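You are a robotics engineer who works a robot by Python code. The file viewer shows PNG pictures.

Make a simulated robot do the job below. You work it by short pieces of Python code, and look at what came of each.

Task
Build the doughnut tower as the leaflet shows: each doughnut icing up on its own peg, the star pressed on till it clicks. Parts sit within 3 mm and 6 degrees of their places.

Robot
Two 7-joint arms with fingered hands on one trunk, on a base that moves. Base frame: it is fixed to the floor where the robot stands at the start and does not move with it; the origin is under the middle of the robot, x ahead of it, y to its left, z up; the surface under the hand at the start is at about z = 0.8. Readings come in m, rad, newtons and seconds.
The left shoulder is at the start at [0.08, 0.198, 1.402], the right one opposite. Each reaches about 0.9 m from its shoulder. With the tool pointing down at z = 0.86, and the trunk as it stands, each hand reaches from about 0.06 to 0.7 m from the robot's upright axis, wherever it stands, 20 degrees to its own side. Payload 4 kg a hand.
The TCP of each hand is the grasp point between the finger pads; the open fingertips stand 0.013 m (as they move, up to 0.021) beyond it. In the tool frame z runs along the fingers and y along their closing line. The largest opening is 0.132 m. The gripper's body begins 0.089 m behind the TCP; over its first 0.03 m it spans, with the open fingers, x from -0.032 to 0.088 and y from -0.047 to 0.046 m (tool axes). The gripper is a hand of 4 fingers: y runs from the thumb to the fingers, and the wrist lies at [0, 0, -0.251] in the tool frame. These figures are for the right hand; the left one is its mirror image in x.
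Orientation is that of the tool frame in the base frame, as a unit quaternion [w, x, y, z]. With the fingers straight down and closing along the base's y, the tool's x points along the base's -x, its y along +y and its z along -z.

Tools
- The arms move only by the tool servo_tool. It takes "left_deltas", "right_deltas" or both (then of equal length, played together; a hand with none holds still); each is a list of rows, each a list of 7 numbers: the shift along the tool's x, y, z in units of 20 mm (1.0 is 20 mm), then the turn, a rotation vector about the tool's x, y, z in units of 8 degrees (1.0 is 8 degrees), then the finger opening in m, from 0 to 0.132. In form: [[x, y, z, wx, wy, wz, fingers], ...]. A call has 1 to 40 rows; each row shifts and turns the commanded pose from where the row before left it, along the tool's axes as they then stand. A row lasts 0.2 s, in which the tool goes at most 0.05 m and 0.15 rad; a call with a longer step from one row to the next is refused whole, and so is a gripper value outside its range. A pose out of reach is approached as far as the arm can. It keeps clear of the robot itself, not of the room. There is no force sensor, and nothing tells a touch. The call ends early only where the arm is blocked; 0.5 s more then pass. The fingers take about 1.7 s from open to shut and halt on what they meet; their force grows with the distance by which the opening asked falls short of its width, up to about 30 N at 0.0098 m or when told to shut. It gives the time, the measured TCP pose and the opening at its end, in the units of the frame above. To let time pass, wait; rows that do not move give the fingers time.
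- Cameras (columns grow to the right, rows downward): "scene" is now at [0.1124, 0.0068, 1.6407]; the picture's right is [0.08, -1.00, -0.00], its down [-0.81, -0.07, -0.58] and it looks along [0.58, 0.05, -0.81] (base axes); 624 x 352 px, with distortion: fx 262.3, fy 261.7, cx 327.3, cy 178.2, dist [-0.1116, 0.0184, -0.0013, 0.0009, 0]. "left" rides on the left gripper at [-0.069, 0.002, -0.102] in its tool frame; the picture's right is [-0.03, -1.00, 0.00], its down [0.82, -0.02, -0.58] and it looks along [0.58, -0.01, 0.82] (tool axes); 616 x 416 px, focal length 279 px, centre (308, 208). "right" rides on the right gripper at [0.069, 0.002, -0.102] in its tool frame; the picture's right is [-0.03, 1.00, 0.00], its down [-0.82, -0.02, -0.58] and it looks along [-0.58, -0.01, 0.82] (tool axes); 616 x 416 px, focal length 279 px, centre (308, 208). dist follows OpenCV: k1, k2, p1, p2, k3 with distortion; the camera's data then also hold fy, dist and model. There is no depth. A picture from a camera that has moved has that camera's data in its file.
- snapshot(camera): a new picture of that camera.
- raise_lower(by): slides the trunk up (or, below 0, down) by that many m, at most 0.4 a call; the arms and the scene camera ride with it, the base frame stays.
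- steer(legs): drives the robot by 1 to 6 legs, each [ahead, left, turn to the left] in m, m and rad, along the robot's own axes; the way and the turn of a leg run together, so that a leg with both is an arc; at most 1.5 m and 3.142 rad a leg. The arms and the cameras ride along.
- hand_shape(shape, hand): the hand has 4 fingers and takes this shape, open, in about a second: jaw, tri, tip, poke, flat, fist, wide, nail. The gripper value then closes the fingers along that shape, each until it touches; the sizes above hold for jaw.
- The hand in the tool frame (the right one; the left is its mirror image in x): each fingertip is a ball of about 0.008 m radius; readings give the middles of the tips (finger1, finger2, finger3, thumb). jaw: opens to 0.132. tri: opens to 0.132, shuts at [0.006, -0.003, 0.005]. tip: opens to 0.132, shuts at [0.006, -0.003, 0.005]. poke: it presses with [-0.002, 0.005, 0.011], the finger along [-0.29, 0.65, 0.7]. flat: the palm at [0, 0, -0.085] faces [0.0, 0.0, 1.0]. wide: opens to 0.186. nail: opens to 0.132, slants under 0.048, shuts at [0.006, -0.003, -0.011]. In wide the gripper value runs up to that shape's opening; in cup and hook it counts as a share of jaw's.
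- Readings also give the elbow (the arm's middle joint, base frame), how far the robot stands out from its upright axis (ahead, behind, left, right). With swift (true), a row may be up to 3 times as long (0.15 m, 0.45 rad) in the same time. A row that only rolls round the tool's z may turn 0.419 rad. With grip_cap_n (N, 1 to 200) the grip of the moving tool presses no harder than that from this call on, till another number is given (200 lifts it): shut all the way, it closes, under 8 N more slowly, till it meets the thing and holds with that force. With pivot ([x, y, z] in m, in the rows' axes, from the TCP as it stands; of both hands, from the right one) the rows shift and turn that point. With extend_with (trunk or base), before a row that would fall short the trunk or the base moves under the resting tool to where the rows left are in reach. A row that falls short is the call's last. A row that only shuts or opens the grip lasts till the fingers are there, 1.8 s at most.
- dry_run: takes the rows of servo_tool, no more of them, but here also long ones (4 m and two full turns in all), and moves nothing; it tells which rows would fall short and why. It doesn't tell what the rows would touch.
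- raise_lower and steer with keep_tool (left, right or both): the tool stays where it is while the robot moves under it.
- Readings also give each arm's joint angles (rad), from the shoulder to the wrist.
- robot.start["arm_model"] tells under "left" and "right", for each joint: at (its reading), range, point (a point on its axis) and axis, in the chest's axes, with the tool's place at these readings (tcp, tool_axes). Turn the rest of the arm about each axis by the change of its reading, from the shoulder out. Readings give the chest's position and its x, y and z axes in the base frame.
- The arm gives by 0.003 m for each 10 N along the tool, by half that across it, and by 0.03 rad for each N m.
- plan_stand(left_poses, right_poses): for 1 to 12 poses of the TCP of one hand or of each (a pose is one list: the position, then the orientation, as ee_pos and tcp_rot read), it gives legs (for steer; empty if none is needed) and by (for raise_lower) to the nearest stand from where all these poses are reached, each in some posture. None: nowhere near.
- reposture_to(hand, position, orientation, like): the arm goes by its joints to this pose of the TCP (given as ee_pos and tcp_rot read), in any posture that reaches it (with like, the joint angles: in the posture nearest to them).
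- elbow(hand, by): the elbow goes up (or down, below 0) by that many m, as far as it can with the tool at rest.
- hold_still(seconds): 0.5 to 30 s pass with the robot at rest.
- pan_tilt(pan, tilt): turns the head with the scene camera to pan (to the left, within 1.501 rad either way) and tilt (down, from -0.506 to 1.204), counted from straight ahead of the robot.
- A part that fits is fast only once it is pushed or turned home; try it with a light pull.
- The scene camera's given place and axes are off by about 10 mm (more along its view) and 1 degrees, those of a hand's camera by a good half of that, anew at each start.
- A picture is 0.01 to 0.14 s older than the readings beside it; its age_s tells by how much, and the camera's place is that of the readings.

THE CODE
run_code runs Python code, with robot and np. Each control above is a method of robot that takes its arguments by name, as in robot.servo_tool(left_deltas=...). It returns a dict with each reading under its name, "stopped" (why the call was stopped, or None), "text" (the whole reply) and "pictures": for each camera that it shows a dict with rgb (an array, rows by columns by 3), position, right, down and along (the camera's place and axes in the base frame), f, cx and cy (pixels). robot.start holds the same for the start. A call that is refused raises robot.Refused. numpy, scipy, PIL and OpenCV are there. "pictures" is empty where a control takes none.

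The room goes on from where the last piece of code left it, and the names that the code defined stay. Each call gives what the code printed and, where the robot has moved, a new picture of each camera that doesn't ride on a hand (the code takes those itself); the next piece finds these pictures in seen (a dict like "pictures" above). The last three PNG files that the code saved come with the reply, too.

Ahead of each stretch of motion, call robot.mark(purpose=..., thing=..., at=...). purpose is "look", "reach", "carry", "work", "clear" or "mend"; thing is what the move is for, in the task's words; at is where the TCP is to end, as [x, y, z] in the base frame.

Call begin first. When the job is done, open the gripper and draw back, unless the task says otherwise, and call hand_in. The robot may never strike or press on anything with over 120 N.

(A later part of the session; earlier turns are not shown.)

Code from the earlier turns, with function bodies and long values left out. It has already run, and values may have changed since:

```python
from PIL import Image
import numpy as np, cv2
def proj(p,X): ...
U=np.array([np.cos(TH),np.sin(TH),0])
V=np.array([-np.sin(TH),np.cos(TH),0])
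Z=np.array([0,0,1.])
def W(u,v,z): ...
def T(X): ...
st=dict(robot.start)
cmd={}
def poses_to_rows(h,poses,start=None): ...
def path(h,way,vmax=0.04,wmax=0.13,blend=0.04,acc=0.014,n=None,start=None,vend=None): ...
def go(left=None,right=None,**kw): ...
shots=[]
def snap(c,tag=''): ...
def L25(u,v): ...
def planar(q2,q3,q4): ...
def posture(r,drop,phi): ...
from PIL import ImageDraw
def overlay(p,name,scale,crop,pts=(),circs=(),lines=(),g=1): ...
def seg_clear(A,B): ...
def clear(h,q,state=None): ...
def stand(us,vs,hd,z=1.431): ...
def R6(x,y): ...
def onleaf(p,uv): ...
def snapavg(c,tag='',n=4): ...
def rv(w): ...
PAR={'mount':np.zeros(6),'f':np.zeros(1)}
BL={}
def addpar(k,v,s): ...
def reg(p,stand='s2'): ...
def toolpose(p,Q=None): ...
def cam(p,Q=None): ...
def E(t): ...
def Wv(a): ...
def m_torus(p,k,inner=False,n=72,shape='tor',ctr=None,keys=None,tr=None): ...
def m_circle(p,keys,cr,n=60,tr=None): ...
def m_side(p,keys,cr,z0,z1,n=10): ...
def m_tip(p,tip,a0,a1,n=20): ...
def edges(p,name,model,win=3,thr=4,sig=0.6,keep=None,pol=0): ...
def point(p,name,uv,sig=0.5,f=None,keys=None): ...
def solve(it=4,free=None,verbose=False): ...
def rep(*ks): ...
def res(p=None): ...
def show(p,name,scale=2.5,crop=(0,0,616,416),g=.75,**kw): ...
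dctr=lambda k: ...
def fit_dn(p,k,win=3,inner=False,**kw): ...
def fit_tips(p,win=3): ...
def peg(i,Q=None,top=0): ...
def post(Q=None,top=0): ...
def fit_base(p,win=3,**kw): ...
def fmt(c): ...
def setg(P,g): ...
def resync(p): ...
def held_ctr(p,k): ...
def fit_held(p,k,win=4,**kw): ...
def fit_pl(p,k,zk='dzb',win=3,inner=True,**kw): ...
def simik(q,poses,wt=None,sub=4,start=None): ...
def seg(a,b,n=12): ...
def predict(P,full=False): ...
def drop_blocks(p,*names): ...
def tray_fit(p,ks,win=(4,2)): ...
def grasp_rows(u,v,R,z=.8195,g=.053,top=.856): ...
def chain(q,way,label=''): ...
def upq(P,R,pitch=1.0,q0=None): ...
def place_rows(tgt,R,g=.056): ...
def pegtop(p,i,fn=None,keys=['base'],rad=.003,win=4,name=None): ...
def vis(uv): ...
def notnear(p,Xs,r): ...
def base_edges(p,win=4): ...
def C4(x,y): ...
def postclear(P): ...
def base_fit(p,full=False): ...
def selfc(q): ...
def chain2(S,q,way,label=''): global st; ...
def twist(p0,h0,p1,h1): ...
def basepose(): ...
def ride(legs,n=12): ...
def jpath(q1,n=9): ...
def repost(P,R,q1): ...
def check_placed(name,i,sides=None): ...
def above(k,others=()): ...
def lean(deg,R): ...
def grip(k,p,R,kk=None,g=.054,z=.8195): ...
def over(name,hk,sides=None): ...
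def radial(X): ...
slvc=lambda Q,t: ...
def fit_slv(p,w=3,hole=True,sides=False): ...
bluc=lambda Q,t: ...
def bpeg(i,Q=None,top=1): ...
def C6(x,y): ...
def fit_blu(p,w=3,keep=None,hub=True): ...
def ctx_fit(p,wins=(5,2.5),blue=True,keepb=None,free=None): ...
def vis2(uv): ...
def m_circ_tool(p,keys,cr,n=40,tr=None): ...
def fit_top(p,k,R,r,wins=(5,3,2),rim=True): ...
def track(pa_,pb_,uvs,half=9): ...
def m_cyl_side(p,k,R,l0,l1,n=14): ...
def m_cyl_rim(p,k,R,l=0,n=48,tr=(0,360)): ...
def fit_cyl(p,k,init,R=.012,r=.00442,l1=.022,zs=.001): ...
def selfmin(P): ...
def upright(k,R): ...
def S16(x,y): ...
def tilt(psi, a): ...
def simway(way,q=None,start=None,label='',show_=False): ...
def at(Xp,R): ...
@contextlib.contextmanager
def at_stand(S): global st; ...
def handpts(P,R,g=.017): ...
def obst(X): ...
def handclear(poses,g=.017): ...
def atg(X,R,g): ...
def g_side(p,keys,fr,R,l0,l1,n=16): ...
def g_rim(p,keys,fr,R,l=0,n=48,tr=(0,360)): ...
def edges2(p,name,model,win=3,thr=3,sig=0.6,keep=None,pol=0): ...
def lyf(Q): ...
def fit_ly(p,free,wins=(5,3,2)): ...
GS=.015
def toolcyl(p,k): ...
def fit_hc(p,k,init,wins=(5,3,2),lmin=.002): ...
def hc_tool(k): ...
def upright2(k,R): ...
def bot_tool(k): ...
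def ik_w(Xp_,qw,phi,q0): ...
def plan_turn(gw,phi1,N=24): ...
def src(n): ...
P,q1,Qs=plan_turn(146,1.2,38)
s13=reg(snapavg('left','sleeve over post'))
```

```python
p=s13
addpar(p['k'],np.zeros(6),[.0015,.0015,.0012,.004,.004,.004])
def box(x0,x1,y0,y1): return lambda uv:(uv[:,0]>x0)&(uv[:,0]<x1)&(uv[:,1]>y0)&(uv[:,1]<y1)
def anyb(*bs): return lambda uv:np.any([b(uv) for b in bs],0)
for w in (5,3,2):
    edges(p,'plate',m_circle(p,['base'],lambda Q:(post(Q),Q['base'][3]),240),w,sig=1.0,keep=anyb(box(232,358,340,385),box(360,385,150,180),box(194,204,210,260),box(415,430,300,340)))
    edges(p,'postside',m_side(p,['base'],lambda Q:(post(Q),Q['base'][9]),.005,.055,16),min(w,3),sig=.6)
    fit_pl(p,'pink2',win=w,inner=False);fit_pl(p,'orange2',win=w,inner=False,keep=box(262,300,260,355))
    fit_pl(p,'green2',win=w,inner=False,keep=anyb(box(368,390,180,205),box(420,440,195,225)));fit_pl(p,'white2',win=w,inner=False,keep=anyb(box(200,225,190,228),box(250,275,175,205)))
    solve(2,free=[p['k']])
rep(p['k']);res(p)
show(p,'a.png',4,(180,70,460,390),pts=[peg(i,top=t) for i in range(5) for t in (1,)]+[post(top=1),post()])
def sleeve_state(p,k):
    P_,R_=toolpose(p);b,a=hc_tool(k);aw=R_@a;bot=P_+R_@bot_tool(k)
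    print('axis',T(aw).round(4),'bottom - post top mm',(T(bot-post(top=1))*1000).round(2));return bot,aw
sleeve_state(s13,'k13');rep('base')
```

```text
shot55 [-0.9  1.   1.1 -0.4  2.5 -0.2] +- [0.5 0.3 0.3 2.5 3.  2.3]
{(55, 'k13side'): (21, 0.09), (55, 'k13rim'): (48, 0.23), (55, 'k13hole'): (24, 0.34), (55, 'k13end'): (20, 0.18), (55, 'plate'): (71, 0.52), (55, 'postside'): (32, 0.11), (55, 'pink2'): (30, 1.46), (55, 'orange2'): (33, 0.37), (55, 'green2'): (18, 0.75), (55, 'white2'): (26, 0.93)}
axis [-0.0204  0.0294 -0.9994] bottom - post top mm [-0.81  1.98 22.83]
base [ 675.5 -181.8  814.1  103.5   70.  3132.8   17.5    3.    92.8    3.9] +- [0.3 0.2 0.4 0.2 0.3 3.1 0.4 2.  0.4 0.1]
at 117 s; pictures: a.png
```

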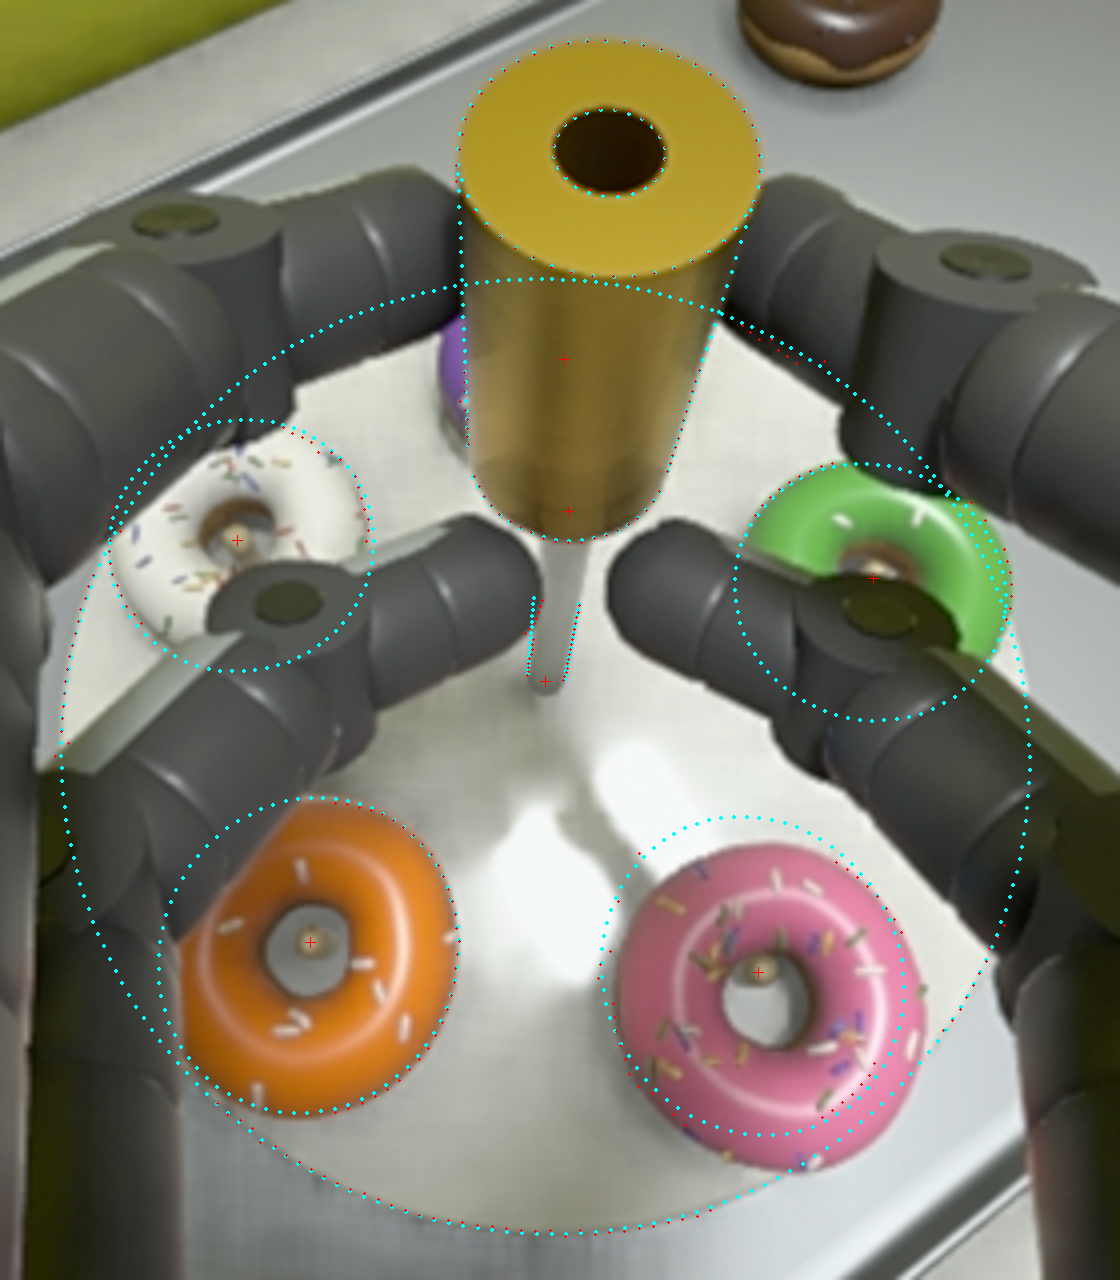

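```python
p=s13
addpar('pink3',PAR['pink2']+np.array([-.004,0]),.01)
BL.pop((p['id'],'pink2'),None)
for w in (8,5,3,2):
    fit_pl(p,'pink3',win=w,inner=False);solve(2,free=['pink3'])
for w in (3,2):
    edges(p,'plate',m_circle(p,['base'],lambda Q:(post(Q),Q['base'][3]),240),w,sig=1.0,keep=anyb(box(232,358,340,385),box(194,204,210,260),box(415,430,300,340)))
    solve(2,free=[p['k'],'pink3'])
rep(p['k']);res(p)
for n,i in (('white2',3),('purple2',2),('pink2',0),('pink3',0),('green2',1),('orange2',4)): print(n,((PAR[n]-T(peg(i))[:2])*1000).round(1))
show(p,'a.png',4,(180,70,460,390),pts=[peg(i,top=t) for i in range(5) for t in (1,)]+[post(top=1),post()])
# earlier views of the pink one
tiles=[]
for s in shots[26:]:
    if s['cam']=='left' and 'k' in s:
        uv=proj(cam(s),peg(0)+Z*.0126)[0]
        if 20<uv[0]<596 and 20<uv[1]<396:
            im=Image.fromarray(s['rgb']).crop((int(uv[0])-60,int(uv[1])-60,int(uv[0])+60,int(uv[1])+60)).resize((300,300),Image.LANCZOS);d=ImageDraw.Draw(im);d.text((4,4),'%d %s t=%s'%(s['id'],s['tag'],s['st']['time']),fill='yellow')
            t_=np.linspace(0,6.28,40);
            for a in proj(cam(s),W(*PAR['pink2'],PAR['dzb'][0])+.0277*E(t_)):
                x,y=(a[0]+.5-int(uv[0])+60)*2.5,(a[1]+.5-int(uv[1])+60)*2.5;d.ellipse([x-1,y-1,x+1,y+1],fill='cyan')
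            tiles.append(im)
M=Image.new('RGB',(1500,300*((len(tiles)+4)//5)))
for i,t in enumerate(tiles): M.paste(t,(300*(i%5),300*(i//5)))
M.save('b.png')
```

```text
shot55 [-1.1  1.   0.3  1.2  2.1 -2.9] +- [0.5 0.4 0.4 2.7 3.2 2.6]
{(55, 'k13side'): (21, 0.09), (55, 'k13rim'): (48, 0.23), (55, 'k13hole'): (24, 0.34), (55, 'k13end'): (20, 0.18), (55, 'plate'): (61, 0.37), (55, 'postside'): (32, 0.16), (55, 'orange2'): (33, 0.51), (55, 'green2'): (18, 0.23), (55, 'white2'): (26, 0.91), (55, 'pink3'): (72, 0.5)}
white2 [ 1.1 -0.9]
purple2 [1.5 0.4]
pink2 [ 0.9 -0.1]
pink3 [-5.3  0.9]
green2 [-0.5  0.2]
orange2 [-0.3  0.9]
at 117 s; pictures: a.png, b.png
```

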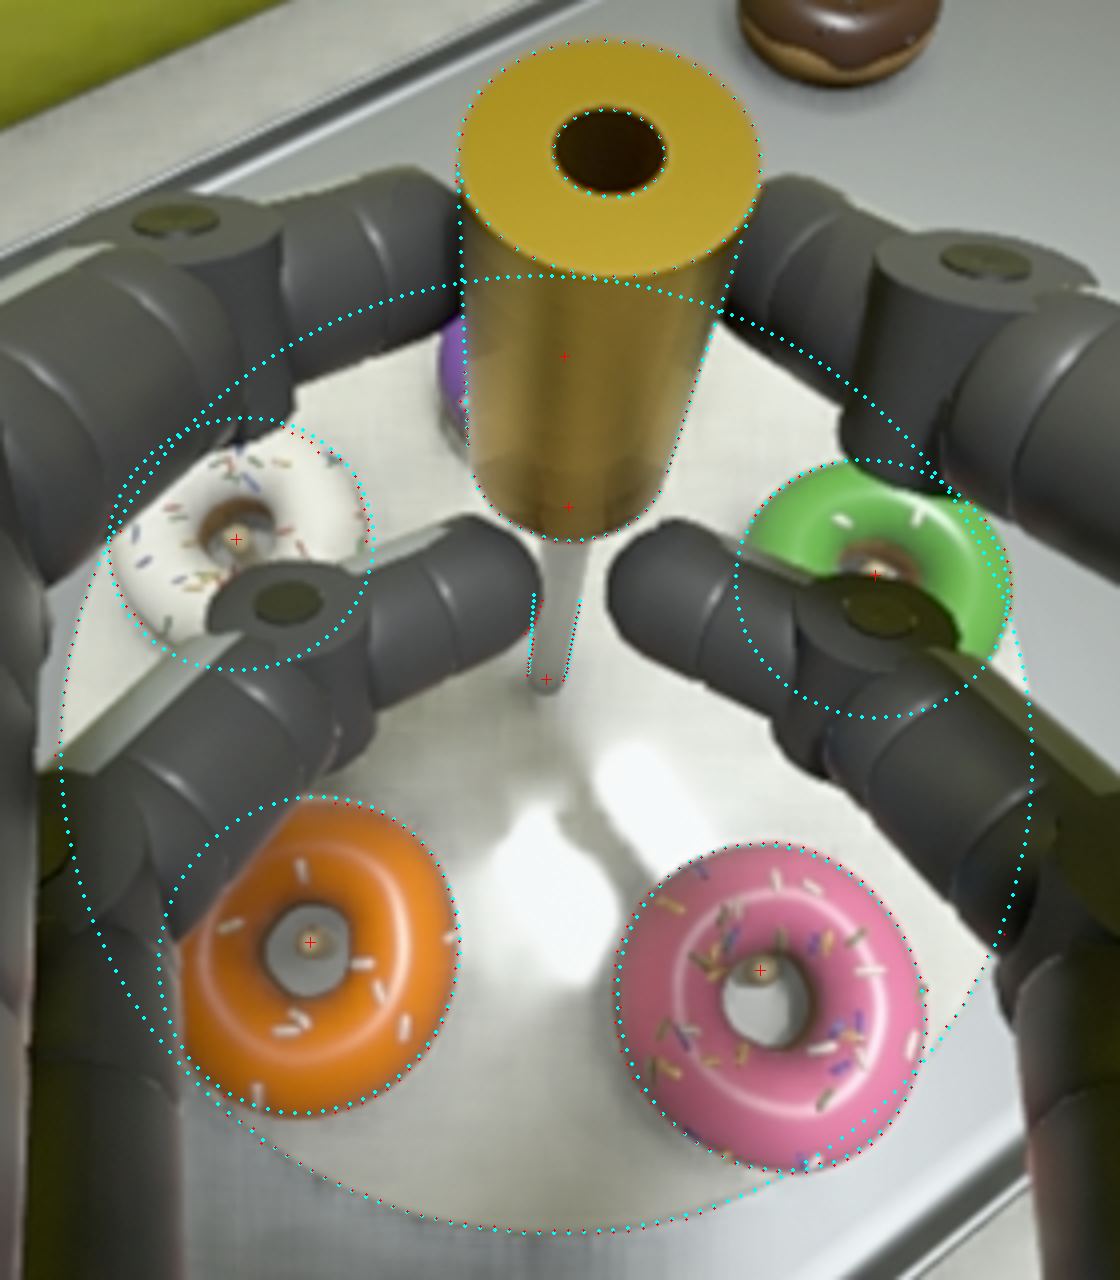

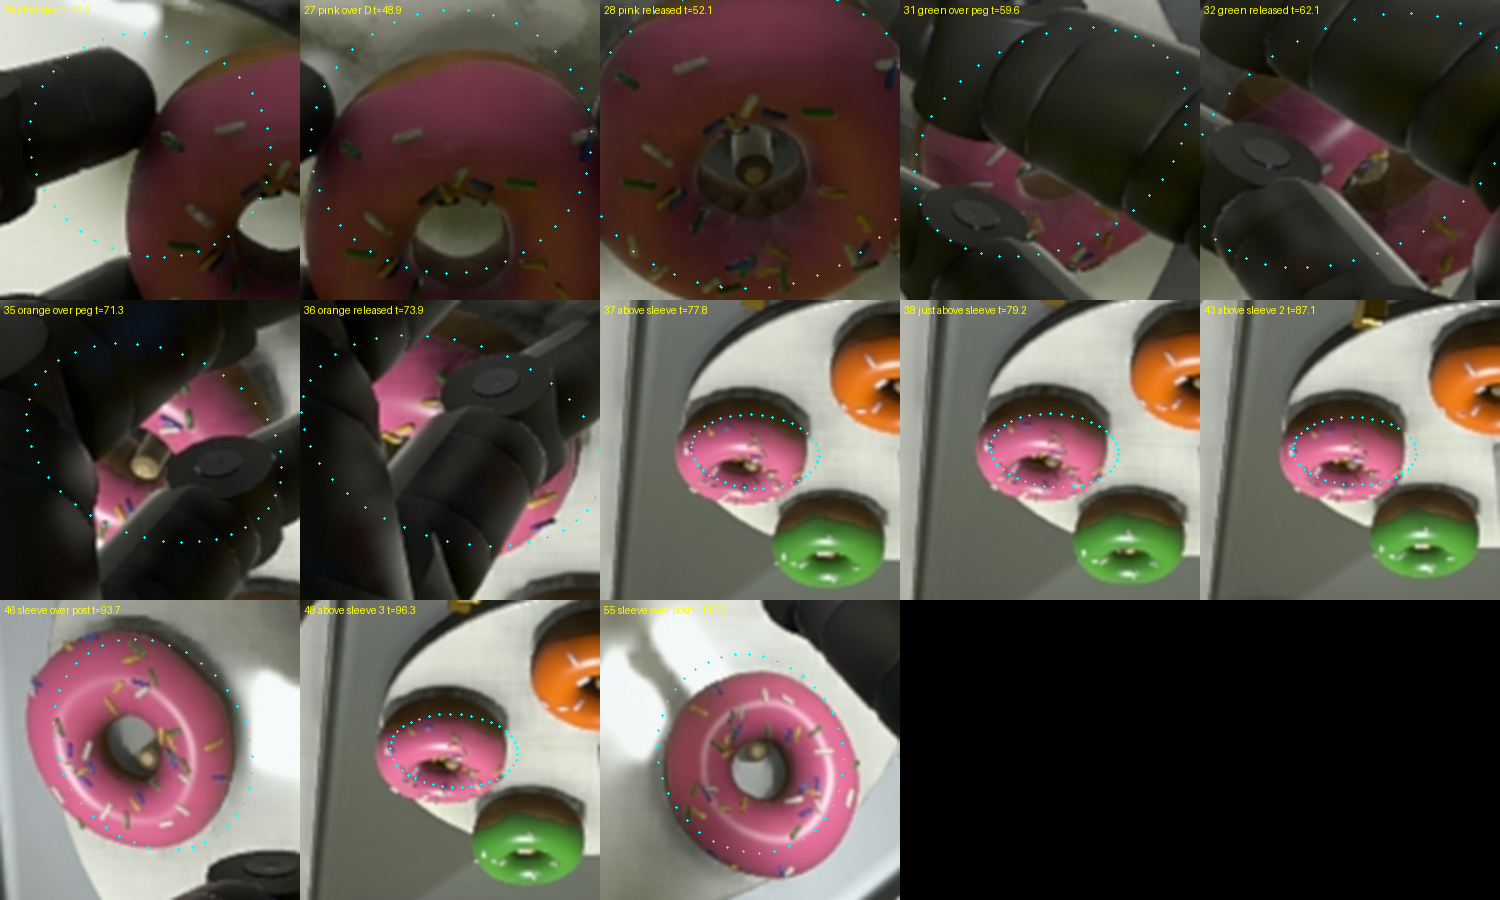

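```python
def post_foot(p,w=2,sig=.5):
    o=cam(p)['position']-post();az=np.degrees(np.arctan2(o[1],o[0]))
    e0=E(np.array([0.]))[0];az-=np.degrees(np.arctan2(e0[1],e0[0]))
    edges(p,'postfoot',m_circle(p,['base'],lambda Q:(post(Q),Q['base'][9]),7,tr=(az-50,az+50)),w,thr=2,sig=sig)
post_foot(s13);solve(2,free=[s13['k'],'pink3']);res(s13);print(BL[(55,'postfoot')]['fun'](PAR).round(2),BL[(55,'postside')]['fun'](PAR).round(2))
sleeve_state(s13,'k13');rep(s13['k'])
resync(s13)
R1=upright2('k13',cmd['left'][1]);P1=post(top=1)+Z*.005-R1@bot_tool('k13')
print(T(P1-cmd['left'][0])*1000)
robot.mark(purpose='carry',thing='gold sleeve',at=[float(x) for x in P1])
go(left=path('left',[(P1,R1,GS)],n=4))
s14=reg(snapavg('left','sleeve at post top'))
def fit_over(p,k,init,z1=.05):
    fit_hc(p,k,init)
    addpar(p['k'],np.zeros(6),[.0015,.0015,.0012,.004,.004,.004])
    for w in (4,3,2):
        edges(p,'plate',m_circle(p,['base'],lambda Q:(post(Q),Q['base'][3]),240),w,sig=1.0,keep=anyb(box(232,358,340,414)))
        edges(p,'postside',m_side(p,['base'],lambda Q:(post(Q),Q['base'][9]),.003,z1,16),min(w,3),sig=.6);post_foot(p,min(w,2.5))
        fit_pl(p,'pink3',win=w,inner=False);fit_pl(p,'orange2',win=w,inner=False,keep=box(250,300,240,414))
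        solve(2,free=[p['k']])
    rep(p['k']);res(p);sleeve_state(p,k)
    show(p,'a.png',3.5,(160,70,480,416),pts=[peg(i,top=t) for i in range(5) for t in (1,)]+[post(top=1),post()])
fit_over(s14,'k14',PAR['k13'].copy(),.03)
```

```text
{(55, 'k13side'): (21, 0.09), (55, 'k13rim'): (48, 0.23), (55, 'k13hole'): (24, 0.34), (55, 'k13end'): (20, 0.18), (55, 'plate'): (61, 0.32), (55, 'postside'): (32, 0.16), (55, 'orange2'): (33, 0.65), (55, 'green2'): (18, 0.32), (55, 'white2'): (26, 0.98), (55, 'pink3'): (72, 0.46), (55, 'postfoot'): (7, 0.2)}
[-0.03  0.18  0.17  0.21  0.25  0.2   0.27] [-0.16 -0.15 -0.22 -0.24  0.04  0.39  0.45  0.41  0.5  -1.5  -0.47  0.5   1.01  1.44  1.81  2.21  0.25  0.19 -0.03 -0.01  0.07  0.12 -0.02 -0.05  0.03  0.13
 -0.   -0.06  0.02  0.16 -0.09 -0.07]
axis [-0.0194  0.0311 -0.9993] bottom - post top mm [-1.12  2.11 21.73]
shot55 [-1.2  1.1  0.   1.5  2.  -3.1] +- [0.5 0.4 0.3 2.7 3.2 2.6]
[  0.7167  -1.4553 -17.159 ]
left uvz [ 0.6649 -0.1767  0.9333] err mm [ 0.5 -2.3  0.7] deg [-0.07  0.06  0.29] grip 0.0161 q [-0.204, -0.588, 1.079, 0.873, 2.775, 0.408, -1.372] elbow [0.2633 0.1309 1.1611] t 118.1
k14 [-30.8   0.2  -3.2 545.   -2.7] +- [0.1 0.  0.2 2.3 1.7]
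angles [31.23 -0.15]
{(56, 'k14side'): (22, 0.09), (56, 'k14rim'): (48, 0.22), (56, 'k14hole'): (24, 0.35), (56, 'k14end'): (20, 0.18)}
shot56 [-1.3  1.  -0.9  2.7  1.5 -1.4] +- [0.4 0.4 0.4 3.4 3.5 2.2]
{(56, 'k14side'): (22, 0.09), (56, 'k14rim'): (48, 0.22), (56, 'k14hole'): (24, 0.35), (56, 'k14end'): (20, 0.18), (56, 'plate'): (32, 0.56), (56, 'postside'): (31, 0.08), (56, 'postfoot'): (7, 0.12), (56, 'pink3'): (72, 0.4), (56, 'orange2'): (35, 0.56)}
axis [-0.003   0.0041 -1.    ] bottom - post top mm [-0.73  0.08  4.95]
at 118 s; pictures: scene, a.png
```

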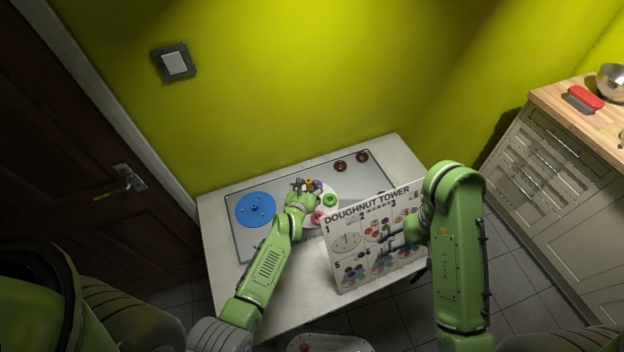

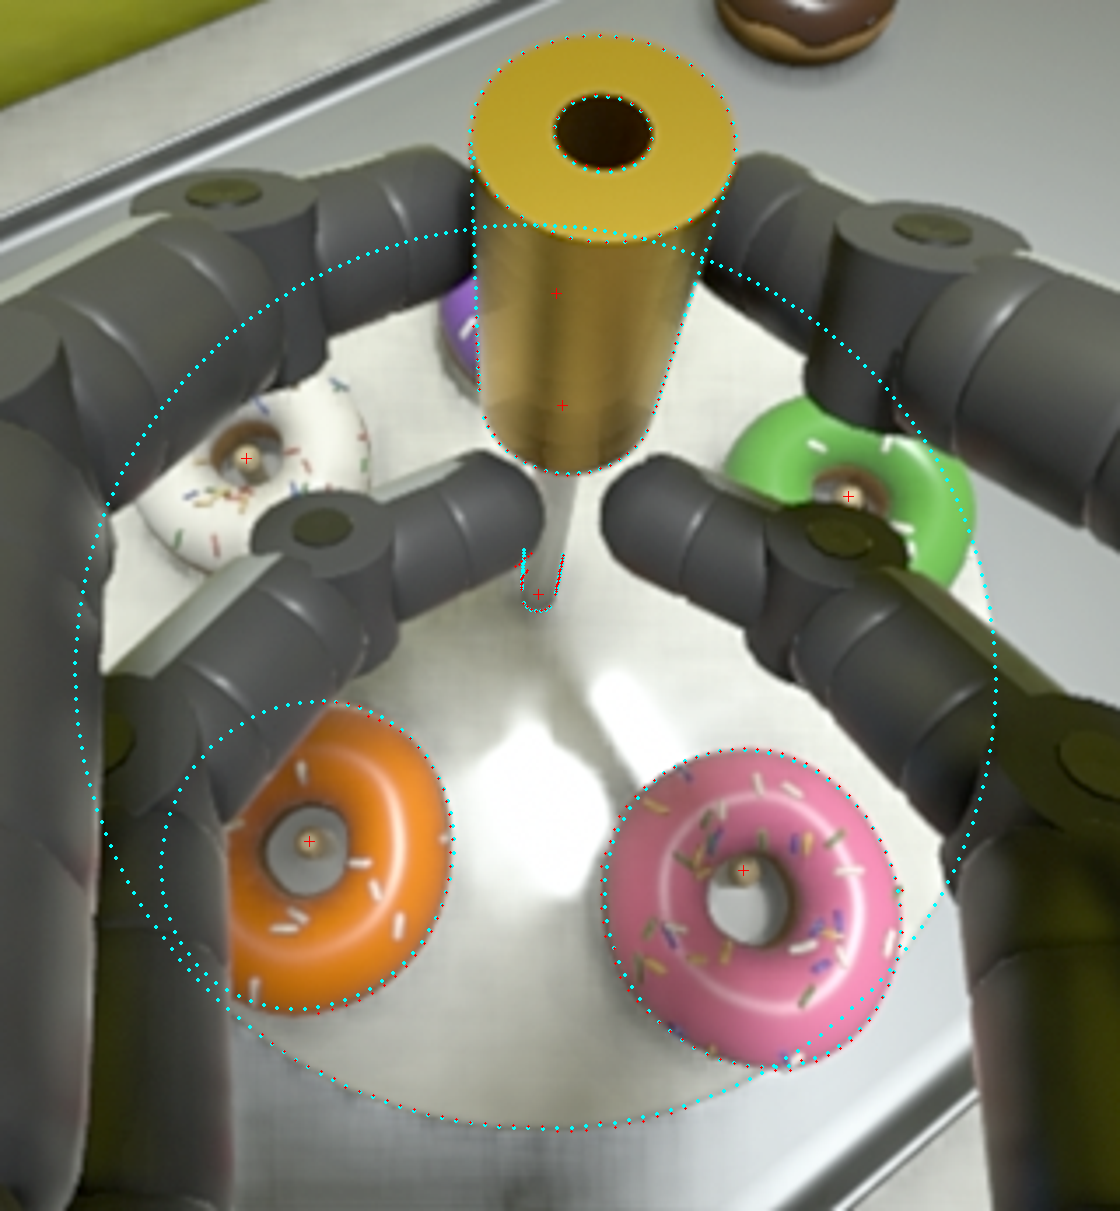

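```python
resync(s14)
R1=upright2('k14',cmd['left'][1]);Pz=lambda h:post(top=1)+Z*h-R1@bot_tool('k14')
robot.mark(purpose='carry',thing='gold sleeve',at=[float(x) for x in Pz(-.06)])
go(left=[(Pz(h),R1,GS) for h in (.003,.001,-.001,-.004,-.008,-.013)])
s15=reg(snapavg('left','sleeve threaded'));fit_over(s15,'k15',PAR['k14'].copy(),.015)
```

```text
left uvz [ 0.6657 -0.1752  0.9146] err mm [ 1.2 -0.6 -0. ] deg [0.02 0.17 0.12] grip 0.0161 q [-0.202, -0.538, 1.019, 0.84, 2.754, 0.361, -1.325] elbow [0.2669 0.124  1.1569] t 119.6
k15 [-30.8   0.2  -3.2 545.1  -3.6] +- [0.1 0.  0.2 2.3 1.8]
angles [31.23 -0.21]
{(57, 'k15side'): (22, 0.19), (57, 'k15rim'): (48, 0.2), (57, 'k15hole'): (24, 0.32), (57, 'k15end'): (20, 0.12)}
shot57 [-0.9  1.  -0.6  1.6  1.1 -2.5] +- [0.4 0.4 0.3 3.6 3.5 2.2]
{(57, 'k15side'): (22, 0.19), (57, 'k15rim'): (48, 0.2), (57, 'k15hole'): (24, 0.32), (57, 'k15end'): (20, 0.12), (57, 'plate'): (29, 0.28), (57, 'postside'): (31, 0.09), (57, 'postfoot'): (7, 0.05), (57, 'pink3'): (71, 0.29), (57, 'orange2'): (31, 0.57)}
axis [-0.005   0.0017 -1.    ] bottom - post top mm [  0.31  -0.23 -13.43]
at 120 s; pictures: scene, a.png
```

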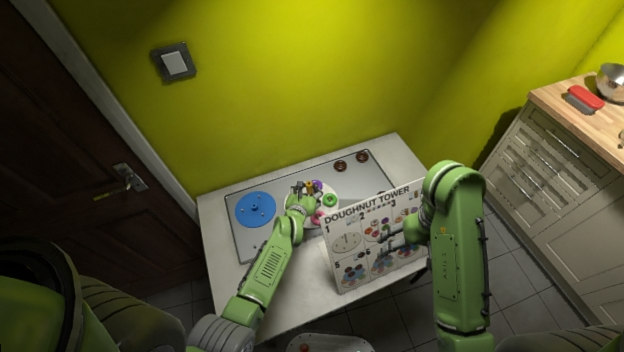

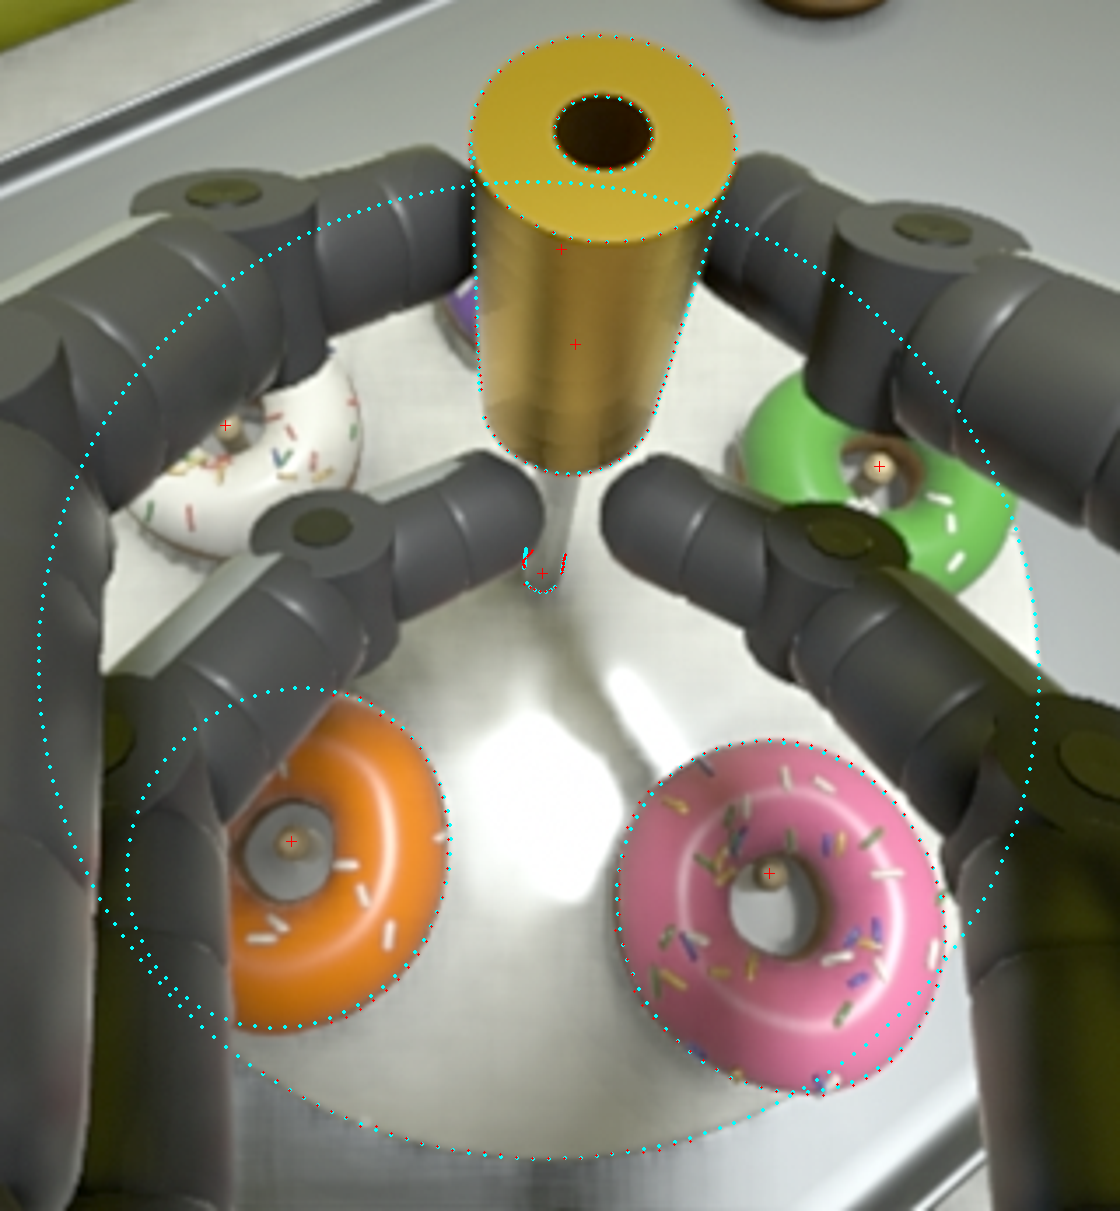

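```python
resync(s15)
R1=upright2('k15',cmd['left'][1]);Pz=lambda h:post(top=1)+Z*h-R1@bot_tool('k15')
for h in (-.056,-.06,-.064,-.068): print(h,handclear([(Pz(h),R1,0)],g=.008),handclear([(Pz(h),R1,0)],g=.032))
qa=simway([(Pz(-.061),R1,GS)],label='down')
RAD=lambda a:np.cos(np.radians(a))*U+np.sin(np.radians(a))*V
def push_pose(C,gw,al,g,z=.829):
    R=tilt(gw+180,-al);d=np.sqrt(.0357**2-(g/2+.008)**2);X=np.r_[C[:2],z]+RAD(gw)*d
    return X-R@np.array([.018,0,.005]),R,g
Ck=W(*PAR['pink3'],.827)
for gw,al in ((146,58),(150,52),(155,52),(160,50),(150,48)):
    a=push_pose(Ck+RAD(gw)*.007,gw,al,.03);b=push_pose(peg(0),gw,al,.03)
    way=[(Pz(-.061)+RAD(146)*.04+Z*.016,R1,.032),(a[0]+Z*.03,a[1],.03),a,b]
    qb=simway(way,q=qa,start=(Pz(-.061),R1,.032),label='push %d %d'%(gw,al))
    Pp=path('left',way,start=(Pz(-.061),R1,.032),blend=.015)
    print('    ',handclear(Pp[:-5],g=.03),handclear([b],g=.03),fmt(clear('left',qb)),selfc(qb))
```

```text
-0.056 {'star': 0.044, 'dn': 0.012, 'post': -0.0, 'bl': 0.117, 'floor': 0.031} {'star': 0.044, 'dn': 0.011, 'post': 0.012, 'bl': 0.106, 'floor': 0.031}
-0.06 {'star': 0.041, 'dn': 0.008, 'post': -0.0, 'bl': 0.115, 'floor': 0.027} {'star': 0.041, 'dn': 0.007, 'post': 0.012, 'bl': 0.104, 'floor': 0.027}
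-0.064 {'star': 0.037, 'dn': 0.005, 'post': -0.0, 'bl': 0.113, 'floor': 0.023} {'star': 0.037, 'dn': 0.003, 'post': 0.012, 'bl': 0.103, 'floor': 0.023}
-0.068 {'star': 0.034, 'dn': 0.001, 'post': -0.0, 'bl': 0.112, 'floor': 0.019} {'star': 0.034, 'dn': -0.001, 'post': 0.012, 'bl': 0.101, 'floor': 0.019}
down 3 end [-0.2  -0.4   0.82  0.79  2.64  0.23 -1.15] err 0.0 leaf 0.038 self [-0.001  0.214  0.089] q5 2.64 2.74 q6min 0.23 q7 -1.29 -1.15 maxstep 0.1
push 146 58 6 end [-0.38 -0.49  0.62  1.07  2.2   0.36 -0.69] err 0.0 leaf 0.02 self [0.006 0.213 0.09 ] q5 2.18 2.65 q6min 0.25 q7 -1.16 -0.67 maxstep 0.19
     {'star': 0.04, 'dn': 0.009, 'post': 0.013, 'bl': 0.105, 'floor': 0.03} {'star': 0.019, 'dn': -0.002, 'post': 0.056, 'bl': 0.141, 'floor': 0.006} {'up': 0.33, 'el': 0.251, 'fore': 0.058, 'wr': 0.025, 'cam': 0.077} [0.005 0.227 0.103]
push 150 52 6 end [-0.41 -0.52  0.77  0.98  2.3   0.55 -0.82] err 0.0 leaf 0.004 self [0.006 0.213 0.09 ] q5 2.28 2.65 q6min 0.25 q7 -1.16 -0.8 maxstep 0.18
     {'star': 0.04, 'dn': 0.009, 'post': 0.013, 'bl': 0.105, 'floor': 0.03} {'star': 0.024, 'dn': -0.002, 'post': 0.055, 'bl': 0.147, 'floor': 0.006} {'up': 0.319, 'el': 0.237, 'fore': 0.038, 'wr': 0.008, 'cam': 0.084} [0.003 0.231 0.106]
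push 155 52 6 end [-0.47 -0.47  0.71  1.01  2.16  0.67 -0.68] err 0.0 leaf -0.009 self [0.006 0.213 0.09 ] q5 2.14 2.65 q6min 0.25 q7 -1.16 -0.66 maxstep 0.27
     {'star': 0.04, 'dn': 0.009, 'post': 0.013, 'bl': 0.105, 'floor': 0.03} {'star': 0.03, 'dn': -0.002, 'post': 0.057, 'bl': 0.154, 'floor': 0.006} {'up': 0.311, 'el': 0.229, 'fore': 0.026, 'wr': -0.007, 'cam': 0.082} [0.012 0.232 0.11 ]
push 160 50 7 end [-0.52 -0.43  0.72  0.98  2.11  0.81 -0.64] err 0.0 leaf -0.025 self [0.006 0.212 0.09 ] q5 2.1 2.65 q6min 0.25 q7 -1.16 -0.62 maxstep 0.25
     {'star': 0.034, 'dn': 0.009, 'post': 0.013, 'bl': 0.105, 'floor': 0.03} {'star': 0.037, 'dn': -0.002, 'post': 0.058, 'bl': 0.159, 'floor': 0.006} {'up': 0.299, 'el': 0.216, 'fore': 0.014, 'wr': -0.024, 'cam': 0.084} [0.018 0.232 0.113]
push 150 48 6 end [-0.4  -0.54  0.88  0.92  2.43  0.61 -0.98] err 0.0 leaf 0.001 self [0.006 0.213 0.09 ] q5 2.41 2.65 q6min 0.25 q7 -1.16 -0.96 maxstep 0.2
     {'star': 0.04, 'dn': 0.009, 'post': 0.014, 'bl': 0.105, 'floor': 0.03} {'star': 0.025, 'dn': -0.002, 'post': 0.053, 'bl': 0.147, 'floor': 0.006} {'up': 0.312, 'el': 0.23, 'fore': 0.031, 'wr': 0.004, 'cam': 0.091} [-0.     0.231  0.105]
at 120 s; pictures: none, as the robot has not moved
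```

```python
hs_=[-.019,-.029,-.041,-.052,-.059,-.062]
robot.mark(purpose='carry',thing='gold sleeve',at=[float(x) for x in Pz(-.062)])
go(left=[(Pz(h),R1,GS) for h in hs_])
s16=reg(snapavg('left','sleeve low'));fit_hc(s16,'k16',PAR['k15'].copy())
Image.fromarray(s16['rgb']).resize((1232,832),Image.LANCZOS).save('a.png')
```

```text
left uvz [ 0.6659 -0.1773  0.8666] err mm [ 1.4 -2.8  1. ] deg [-0.65  0.08  0.15] grip 0.0161 q [-0.201, -0.387, 0.798, 0.794, 2.63, 0.223, -1.121] elbow [0.2763 0.1185 1.1363] t 121.1
k16 [-30.7   0.1  -3.1 531.4  -3.1] +- [0.1 0.  0.2 2.4 1.9]
angles [30.44 -0.18]
{(58, 'k16side'): (23, 0.32), (58, 'k16rim'): (47, 0.3), (58, 'k16hole'): (18, 0.35), (58, 'k16end'): (20, 0.63)}
at 121 s; pictures: scene, a.png
```

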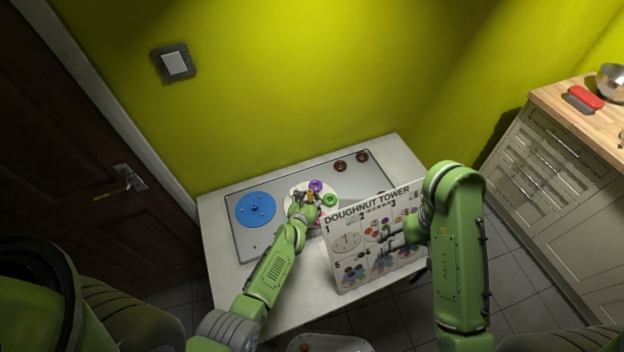

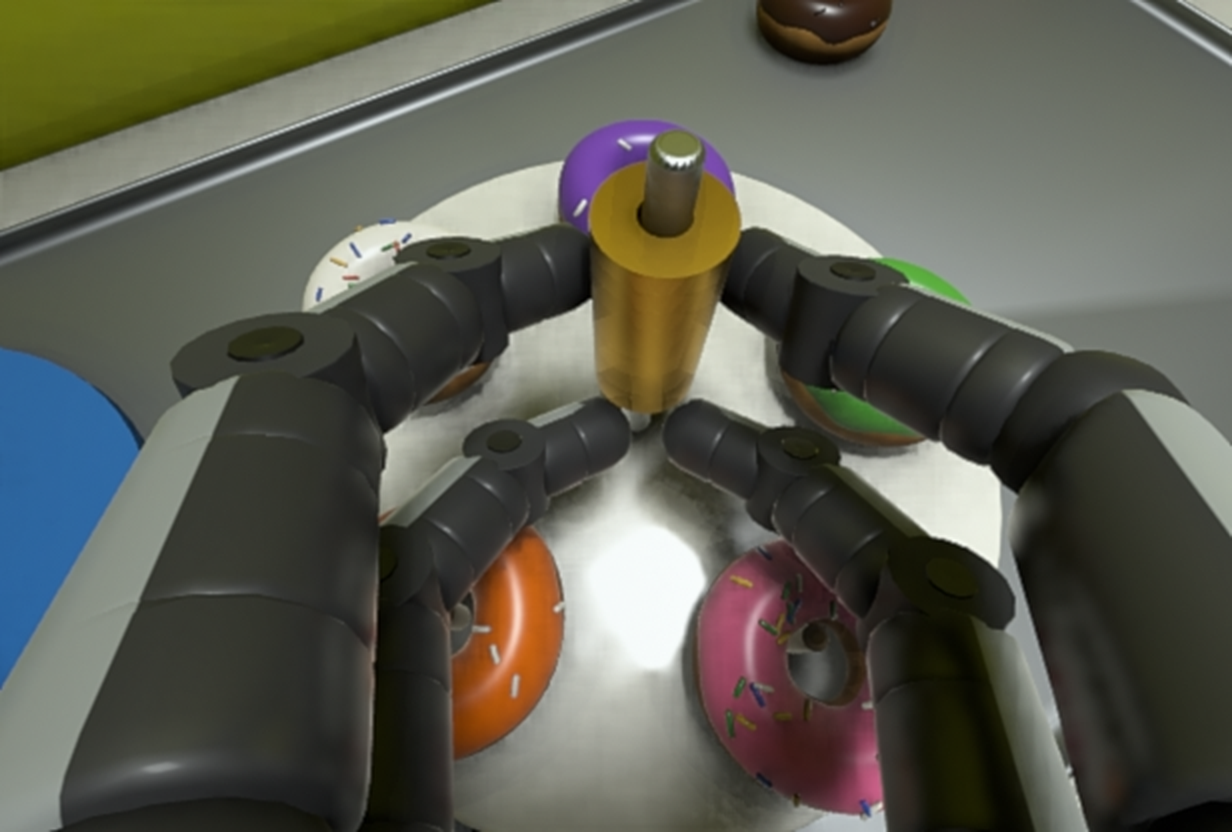

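```python
P0_,R0_=cmd['left'][0].copy(),cmd['left'][1].copy()
gw,al,g_=145,58,.032
a=push_pose(Ck+RAD(gw)*.007,gw,al,g_)
robot.mark(purpose='clear',thing='gold sleeve',at=[float(x) for x in a[0]+Z*.022])
way=[(P0_+RAD(146)*.03+Z*.016,R0_,g_),(a[0]+Z*.032-RAD(gw)*.012,a[1],g_),(a[0]+Z*.016,a[1],g_)]
Pp=[(P0_,R0_,.026),(P0_+Z*.001,R0_,g_)]+path('left',way,start=(P0_+Z*.001,R0_,g_),blend=.014,vmax=.025,acc=.008)
print(len(Pp),handclear(Pp[2:],g=g_))
go(left=Pp)
s17=reg(snapavg('left','behind pink'))
Image.fromarray(s17['rgb']).resize((1232,832),Image.LANCZOS).save('a.png')
```

```text
9 {'star': 0.023, 'dn': 0.009, 'post': 0.013, 'bl': 0.104, 'floor': 0.022}
left uvz [ 0.5771 -0.1642  0.8635] err mm [ 0.  -0.2  0.6] deg [-0.54 -0.11  0.03] grip 0.0317 q [-0.38, -0.583, 0.703, 1.112, 2.272, 0.367, -0.768] elbow [0.2225 0.1705 1.1309] t 123.9
at 124 s; pictures: scene, a.png
```

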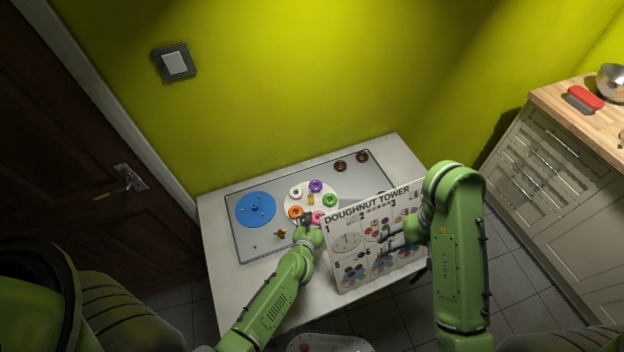

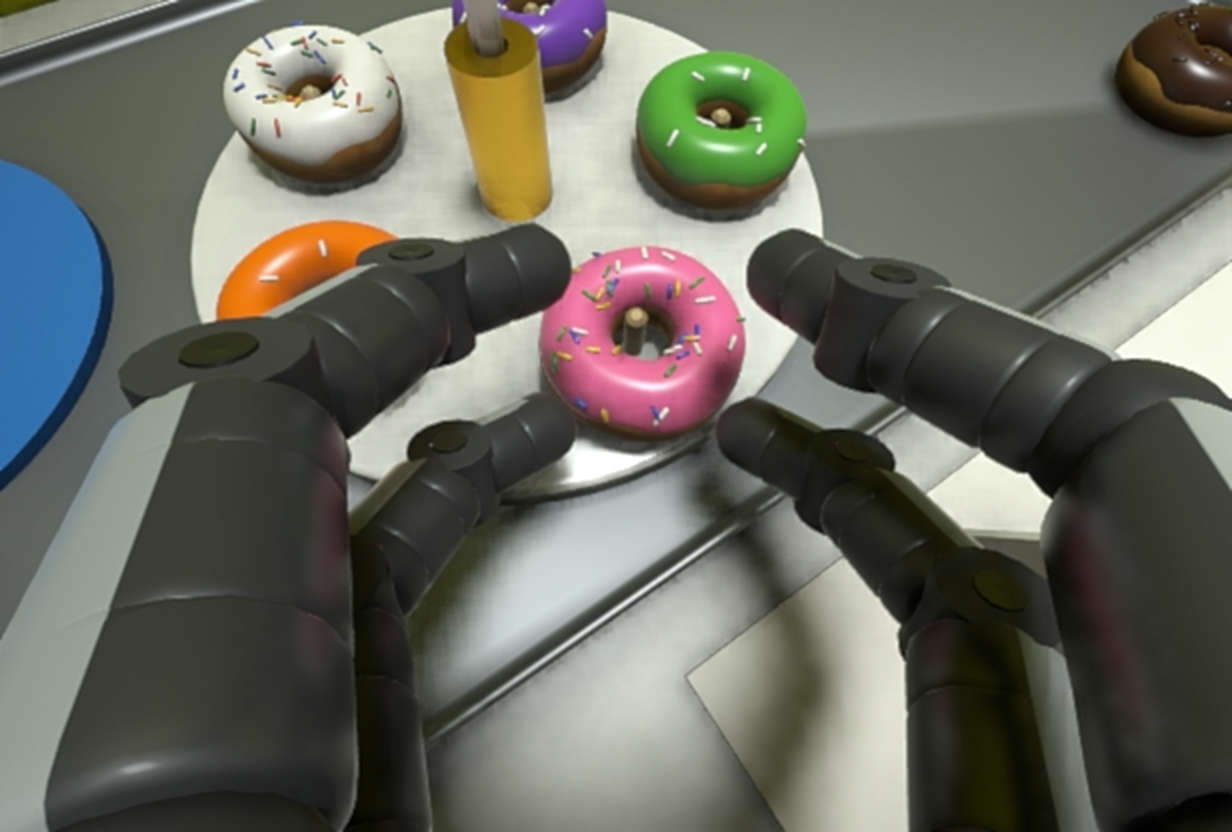

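```python
p=s17
from scipy.ndimage import binary_dilation
def handmask(p,thr=None):
    im=Image.new('L',(616,416),255);d=ImageDraw.Draw(im)
    for poly in ([(0,416),(0,320),(58,200),(58,175),(135,150),(175,130),(228,115),(262,108),(288,122),(288,145),(240,182),(178,220),(178,240),(205,215),(265,194),(290,205),(290,225),(250,260),(215,300),(218,416)],[(616,416),(616,185),(560,172),(470,130),(395,110),(372,125),(372,148),(405,180),(440,200),(430,212),(375,195),(356,205),(356,225),(405,268),(448,320),(452,416)]): d.polygon(poly,fill=0)
    m=np.array(im)>0
    return lambda uv:m[np.clip(uv[:,1].round().astype(int),0,415),np.clip(uv[:,0].round().astype(int),0,615)]
hm=handmask(p)
addpar(p['k'],np.zeros(6),[.0015,.0015,.0012,.004,.004,.004])
for n,o in (('white4','white2'),('green4','green2'),('pink4','pink3'),('orange4','orange2')): addpar(n,PAR[o].copy(),.004)
def fitlow(p,names,hm,wins=(5,3,2)):
    nn=notnear(p,[peg(i)+Z*.0126 for i in range(5)],.03)
    for w in wins:
        edges(p,'plate',m_circle(p,['base'],lambda Q:(post(Q),Q['base'][3]),240),w,sig=1.0,keep=lambda uv:hm(uv)&nn(uv))
        edges(p,'slvside',m_side(p,['base'],lambda Q:(post(Q),.012),.003,.045,12),min(w,3),sig=1.0)
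        for n in names: fit_pl(p,n,win=w,inner=False,keep=hm)
        solve(2,free=[p['k']]+names)
    rep(p['k']);res(p)
fitlow(p,['white4','green4','pink4','orange4'],hm)
for n,i in (('white4',3),('pink4',0),('green4',1),('orange4',4)): print(n,((PAR[n]-T(peg(i))[:2])*1000).round(1))
show(p,'a.png',3.5,(80,0,440,280),pts=[peg(i,top=t) for i in range(5) for t in (1,)]+[post()+Z*.049]+[toolpose(p)[0]+toolpose(p)[1]@np.array([x,y*.024,.005]) for x in (-.018,.018) for y in (-1,1)])
print(fmt(clear('left',st['left_joint angles'])))
```

```text
shot59 [ 0.8  1.9 -0.5 -1.2  5.7  1.2] +- [0.2 0.4 0.3 1.5 1.8 3.8]
{(59, 'plate'): (91, 0.16), (59, 'slvside'): (24, 0.5), (59, 'white4'): (65, 0.39), (59, 'green4'): (72, 0.31), (59, 'pink4'): (61, 0.52), (59, 'orange4'): (30, 0.35)}
white4 [ 0.7 -0.1]
pink4 [-4.4  1.1]
green4 [-0.1  0.6]
orange4 [-0.4  1.7]
{'up': 0.347, 'el': 0.267, 'fore': 0.07, 'wr': 0.024, 'cam': 0.062}
at 124 s; pictures: a.png
```

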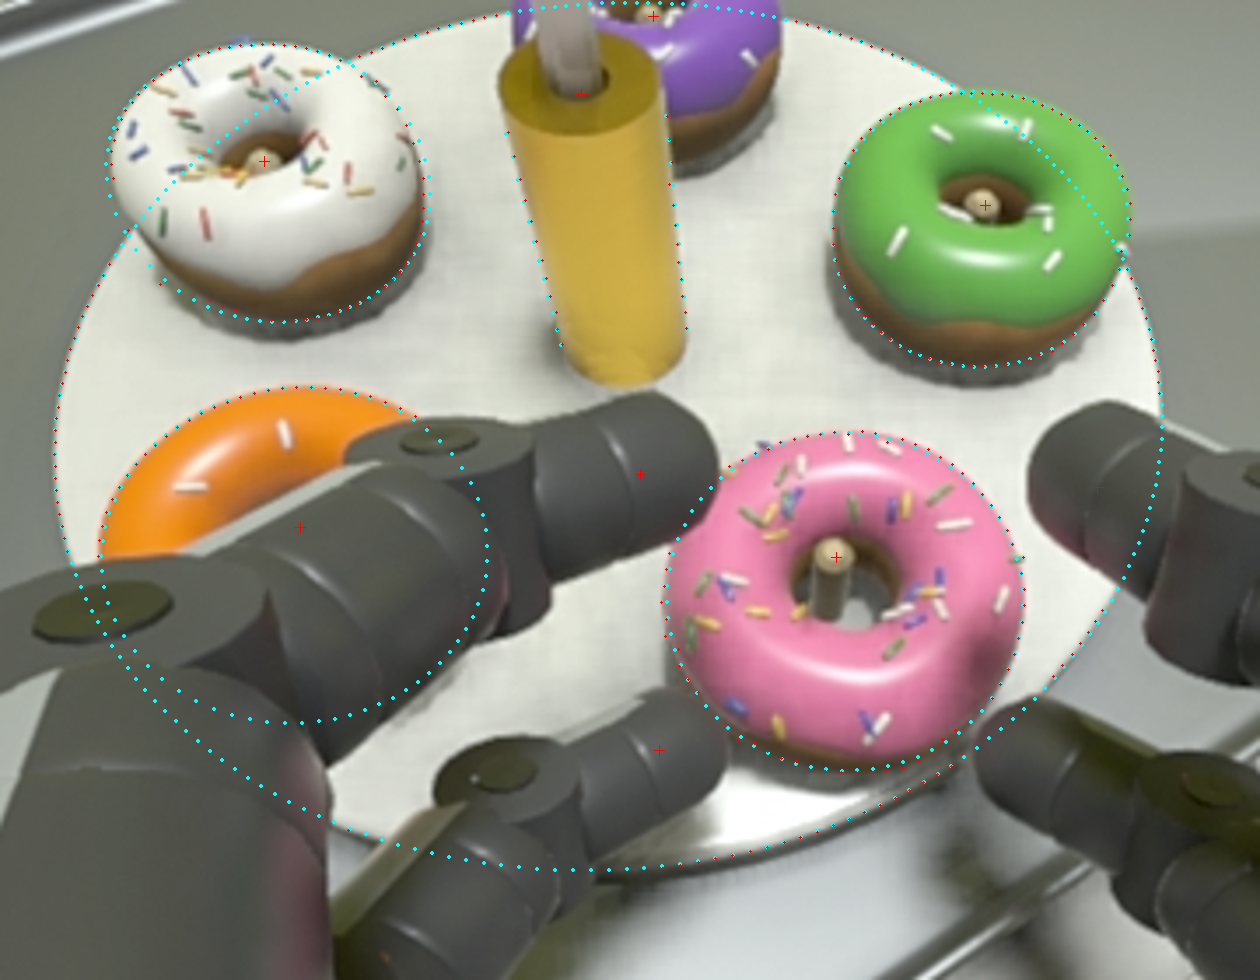

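```python
addpar('sl2',[.050],[.003])
for w in (5,3): edges(s17,'slvtop',m_circle(s17,['base','sl2'],lambda Q:(post(Q)+Z*Q['sl2'][0],.012),14,tr=(90,230)),w,sig=1.0);solve(2,free=['sl2'])
rep('sl2')
resync(s17)
Ck=W(*PAR['pink4'],.827);dirp=(peg(0)-Ck)*[1,1,0];dirp/=np.linalg.norm(dirp)
a=push_pose(Ck+RAD(gw)*.005,gw,al,g_,z=.828);b0=push_pose(Ck,gw,al,g_,z=.828);b=push_pose(peg(0)-dirp*.0005,gw,al,g_,z=.828)
robot.mark(purpose='mend',thing='pink doughnut',at=[float(x) for x in b[0]])
Pp=[(a[0]+Z*.012,a[1],g_),(a[0]+Z*.005,a[1],g_),(a[0]*.8+b0[0]*.2+Z*.001,a[1],g_),b0,(b0[0]*.4+b[0]*.6,b[1],g_),b]
go(left=Pp)
s18=reg(snapavg('left','pink pushed'));p=s18
addpar(p['k'],PAR[s17['k']].copy(),[.0015,.0015,.0012,.004,.004,.004])
addpar('pink5',T(peg(0))[:2],.004)
nn=notnear(p,[peg(i)+Z*.0126 for i in range(5)],.03)
for w in (6,3,2):
    edges(p,'plate',m_circle(p,['base'],lambda Q:(post(Q),Q['base'][3]),240),w,sig=1.0,keep=lambda uv:hm(uv)&nn(uv))
    edges(p,'slvside',m_side(p,['base'],lambda Q:(post(Q),.012),.003,.04,12),min(w,3),sig=1.0)
    for n in ['white4','green4','pink5','orange4']: fit_pl(p,n,win=w,inner=False,keep=hm)
    solve(2,free=[p['k'],'pink5'])
rep(p['k']);res(p);print(((PAR['pink5']-T(peg(0))[:2])*1000).round(1))
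show(p,'a.png',3.5,(80,0,440,280),pts=[peg(i,top=t) for i in range(5) for t in (1,)])
```

```text
sl2 [51.3] +- [0.2]
left uvz [ 0.5876 -0.1715  0.8459] err mm [-0.1 -2.5 -0. ] deg [ 0.03 -0.21  0.21] grip 0.0317 q [-0.374, -0.485, 0.625, 1.061, 2.208, 0.339, -0.695] elbow [0.2354 0.1584 1.1218] t 125.4
shot60 [-0.1  1.7 -0.1 -3.1  4.2  1. ] +- [0.1 0.2 0.2 1.5 2.4 2.1]
{(60, 'plate'): (59, 0.2), (60, 'slvside'): (24, 0.43), (60, 'white4'): (51, 0.7), (60, 'green4'): (72, 0.33), (60, 'pink5'): (47, 0.67), (60, 'orange4'): (31, 0.51)}
[-0.5 -2.3]
at 125 s; pictures: scene, a.png
```

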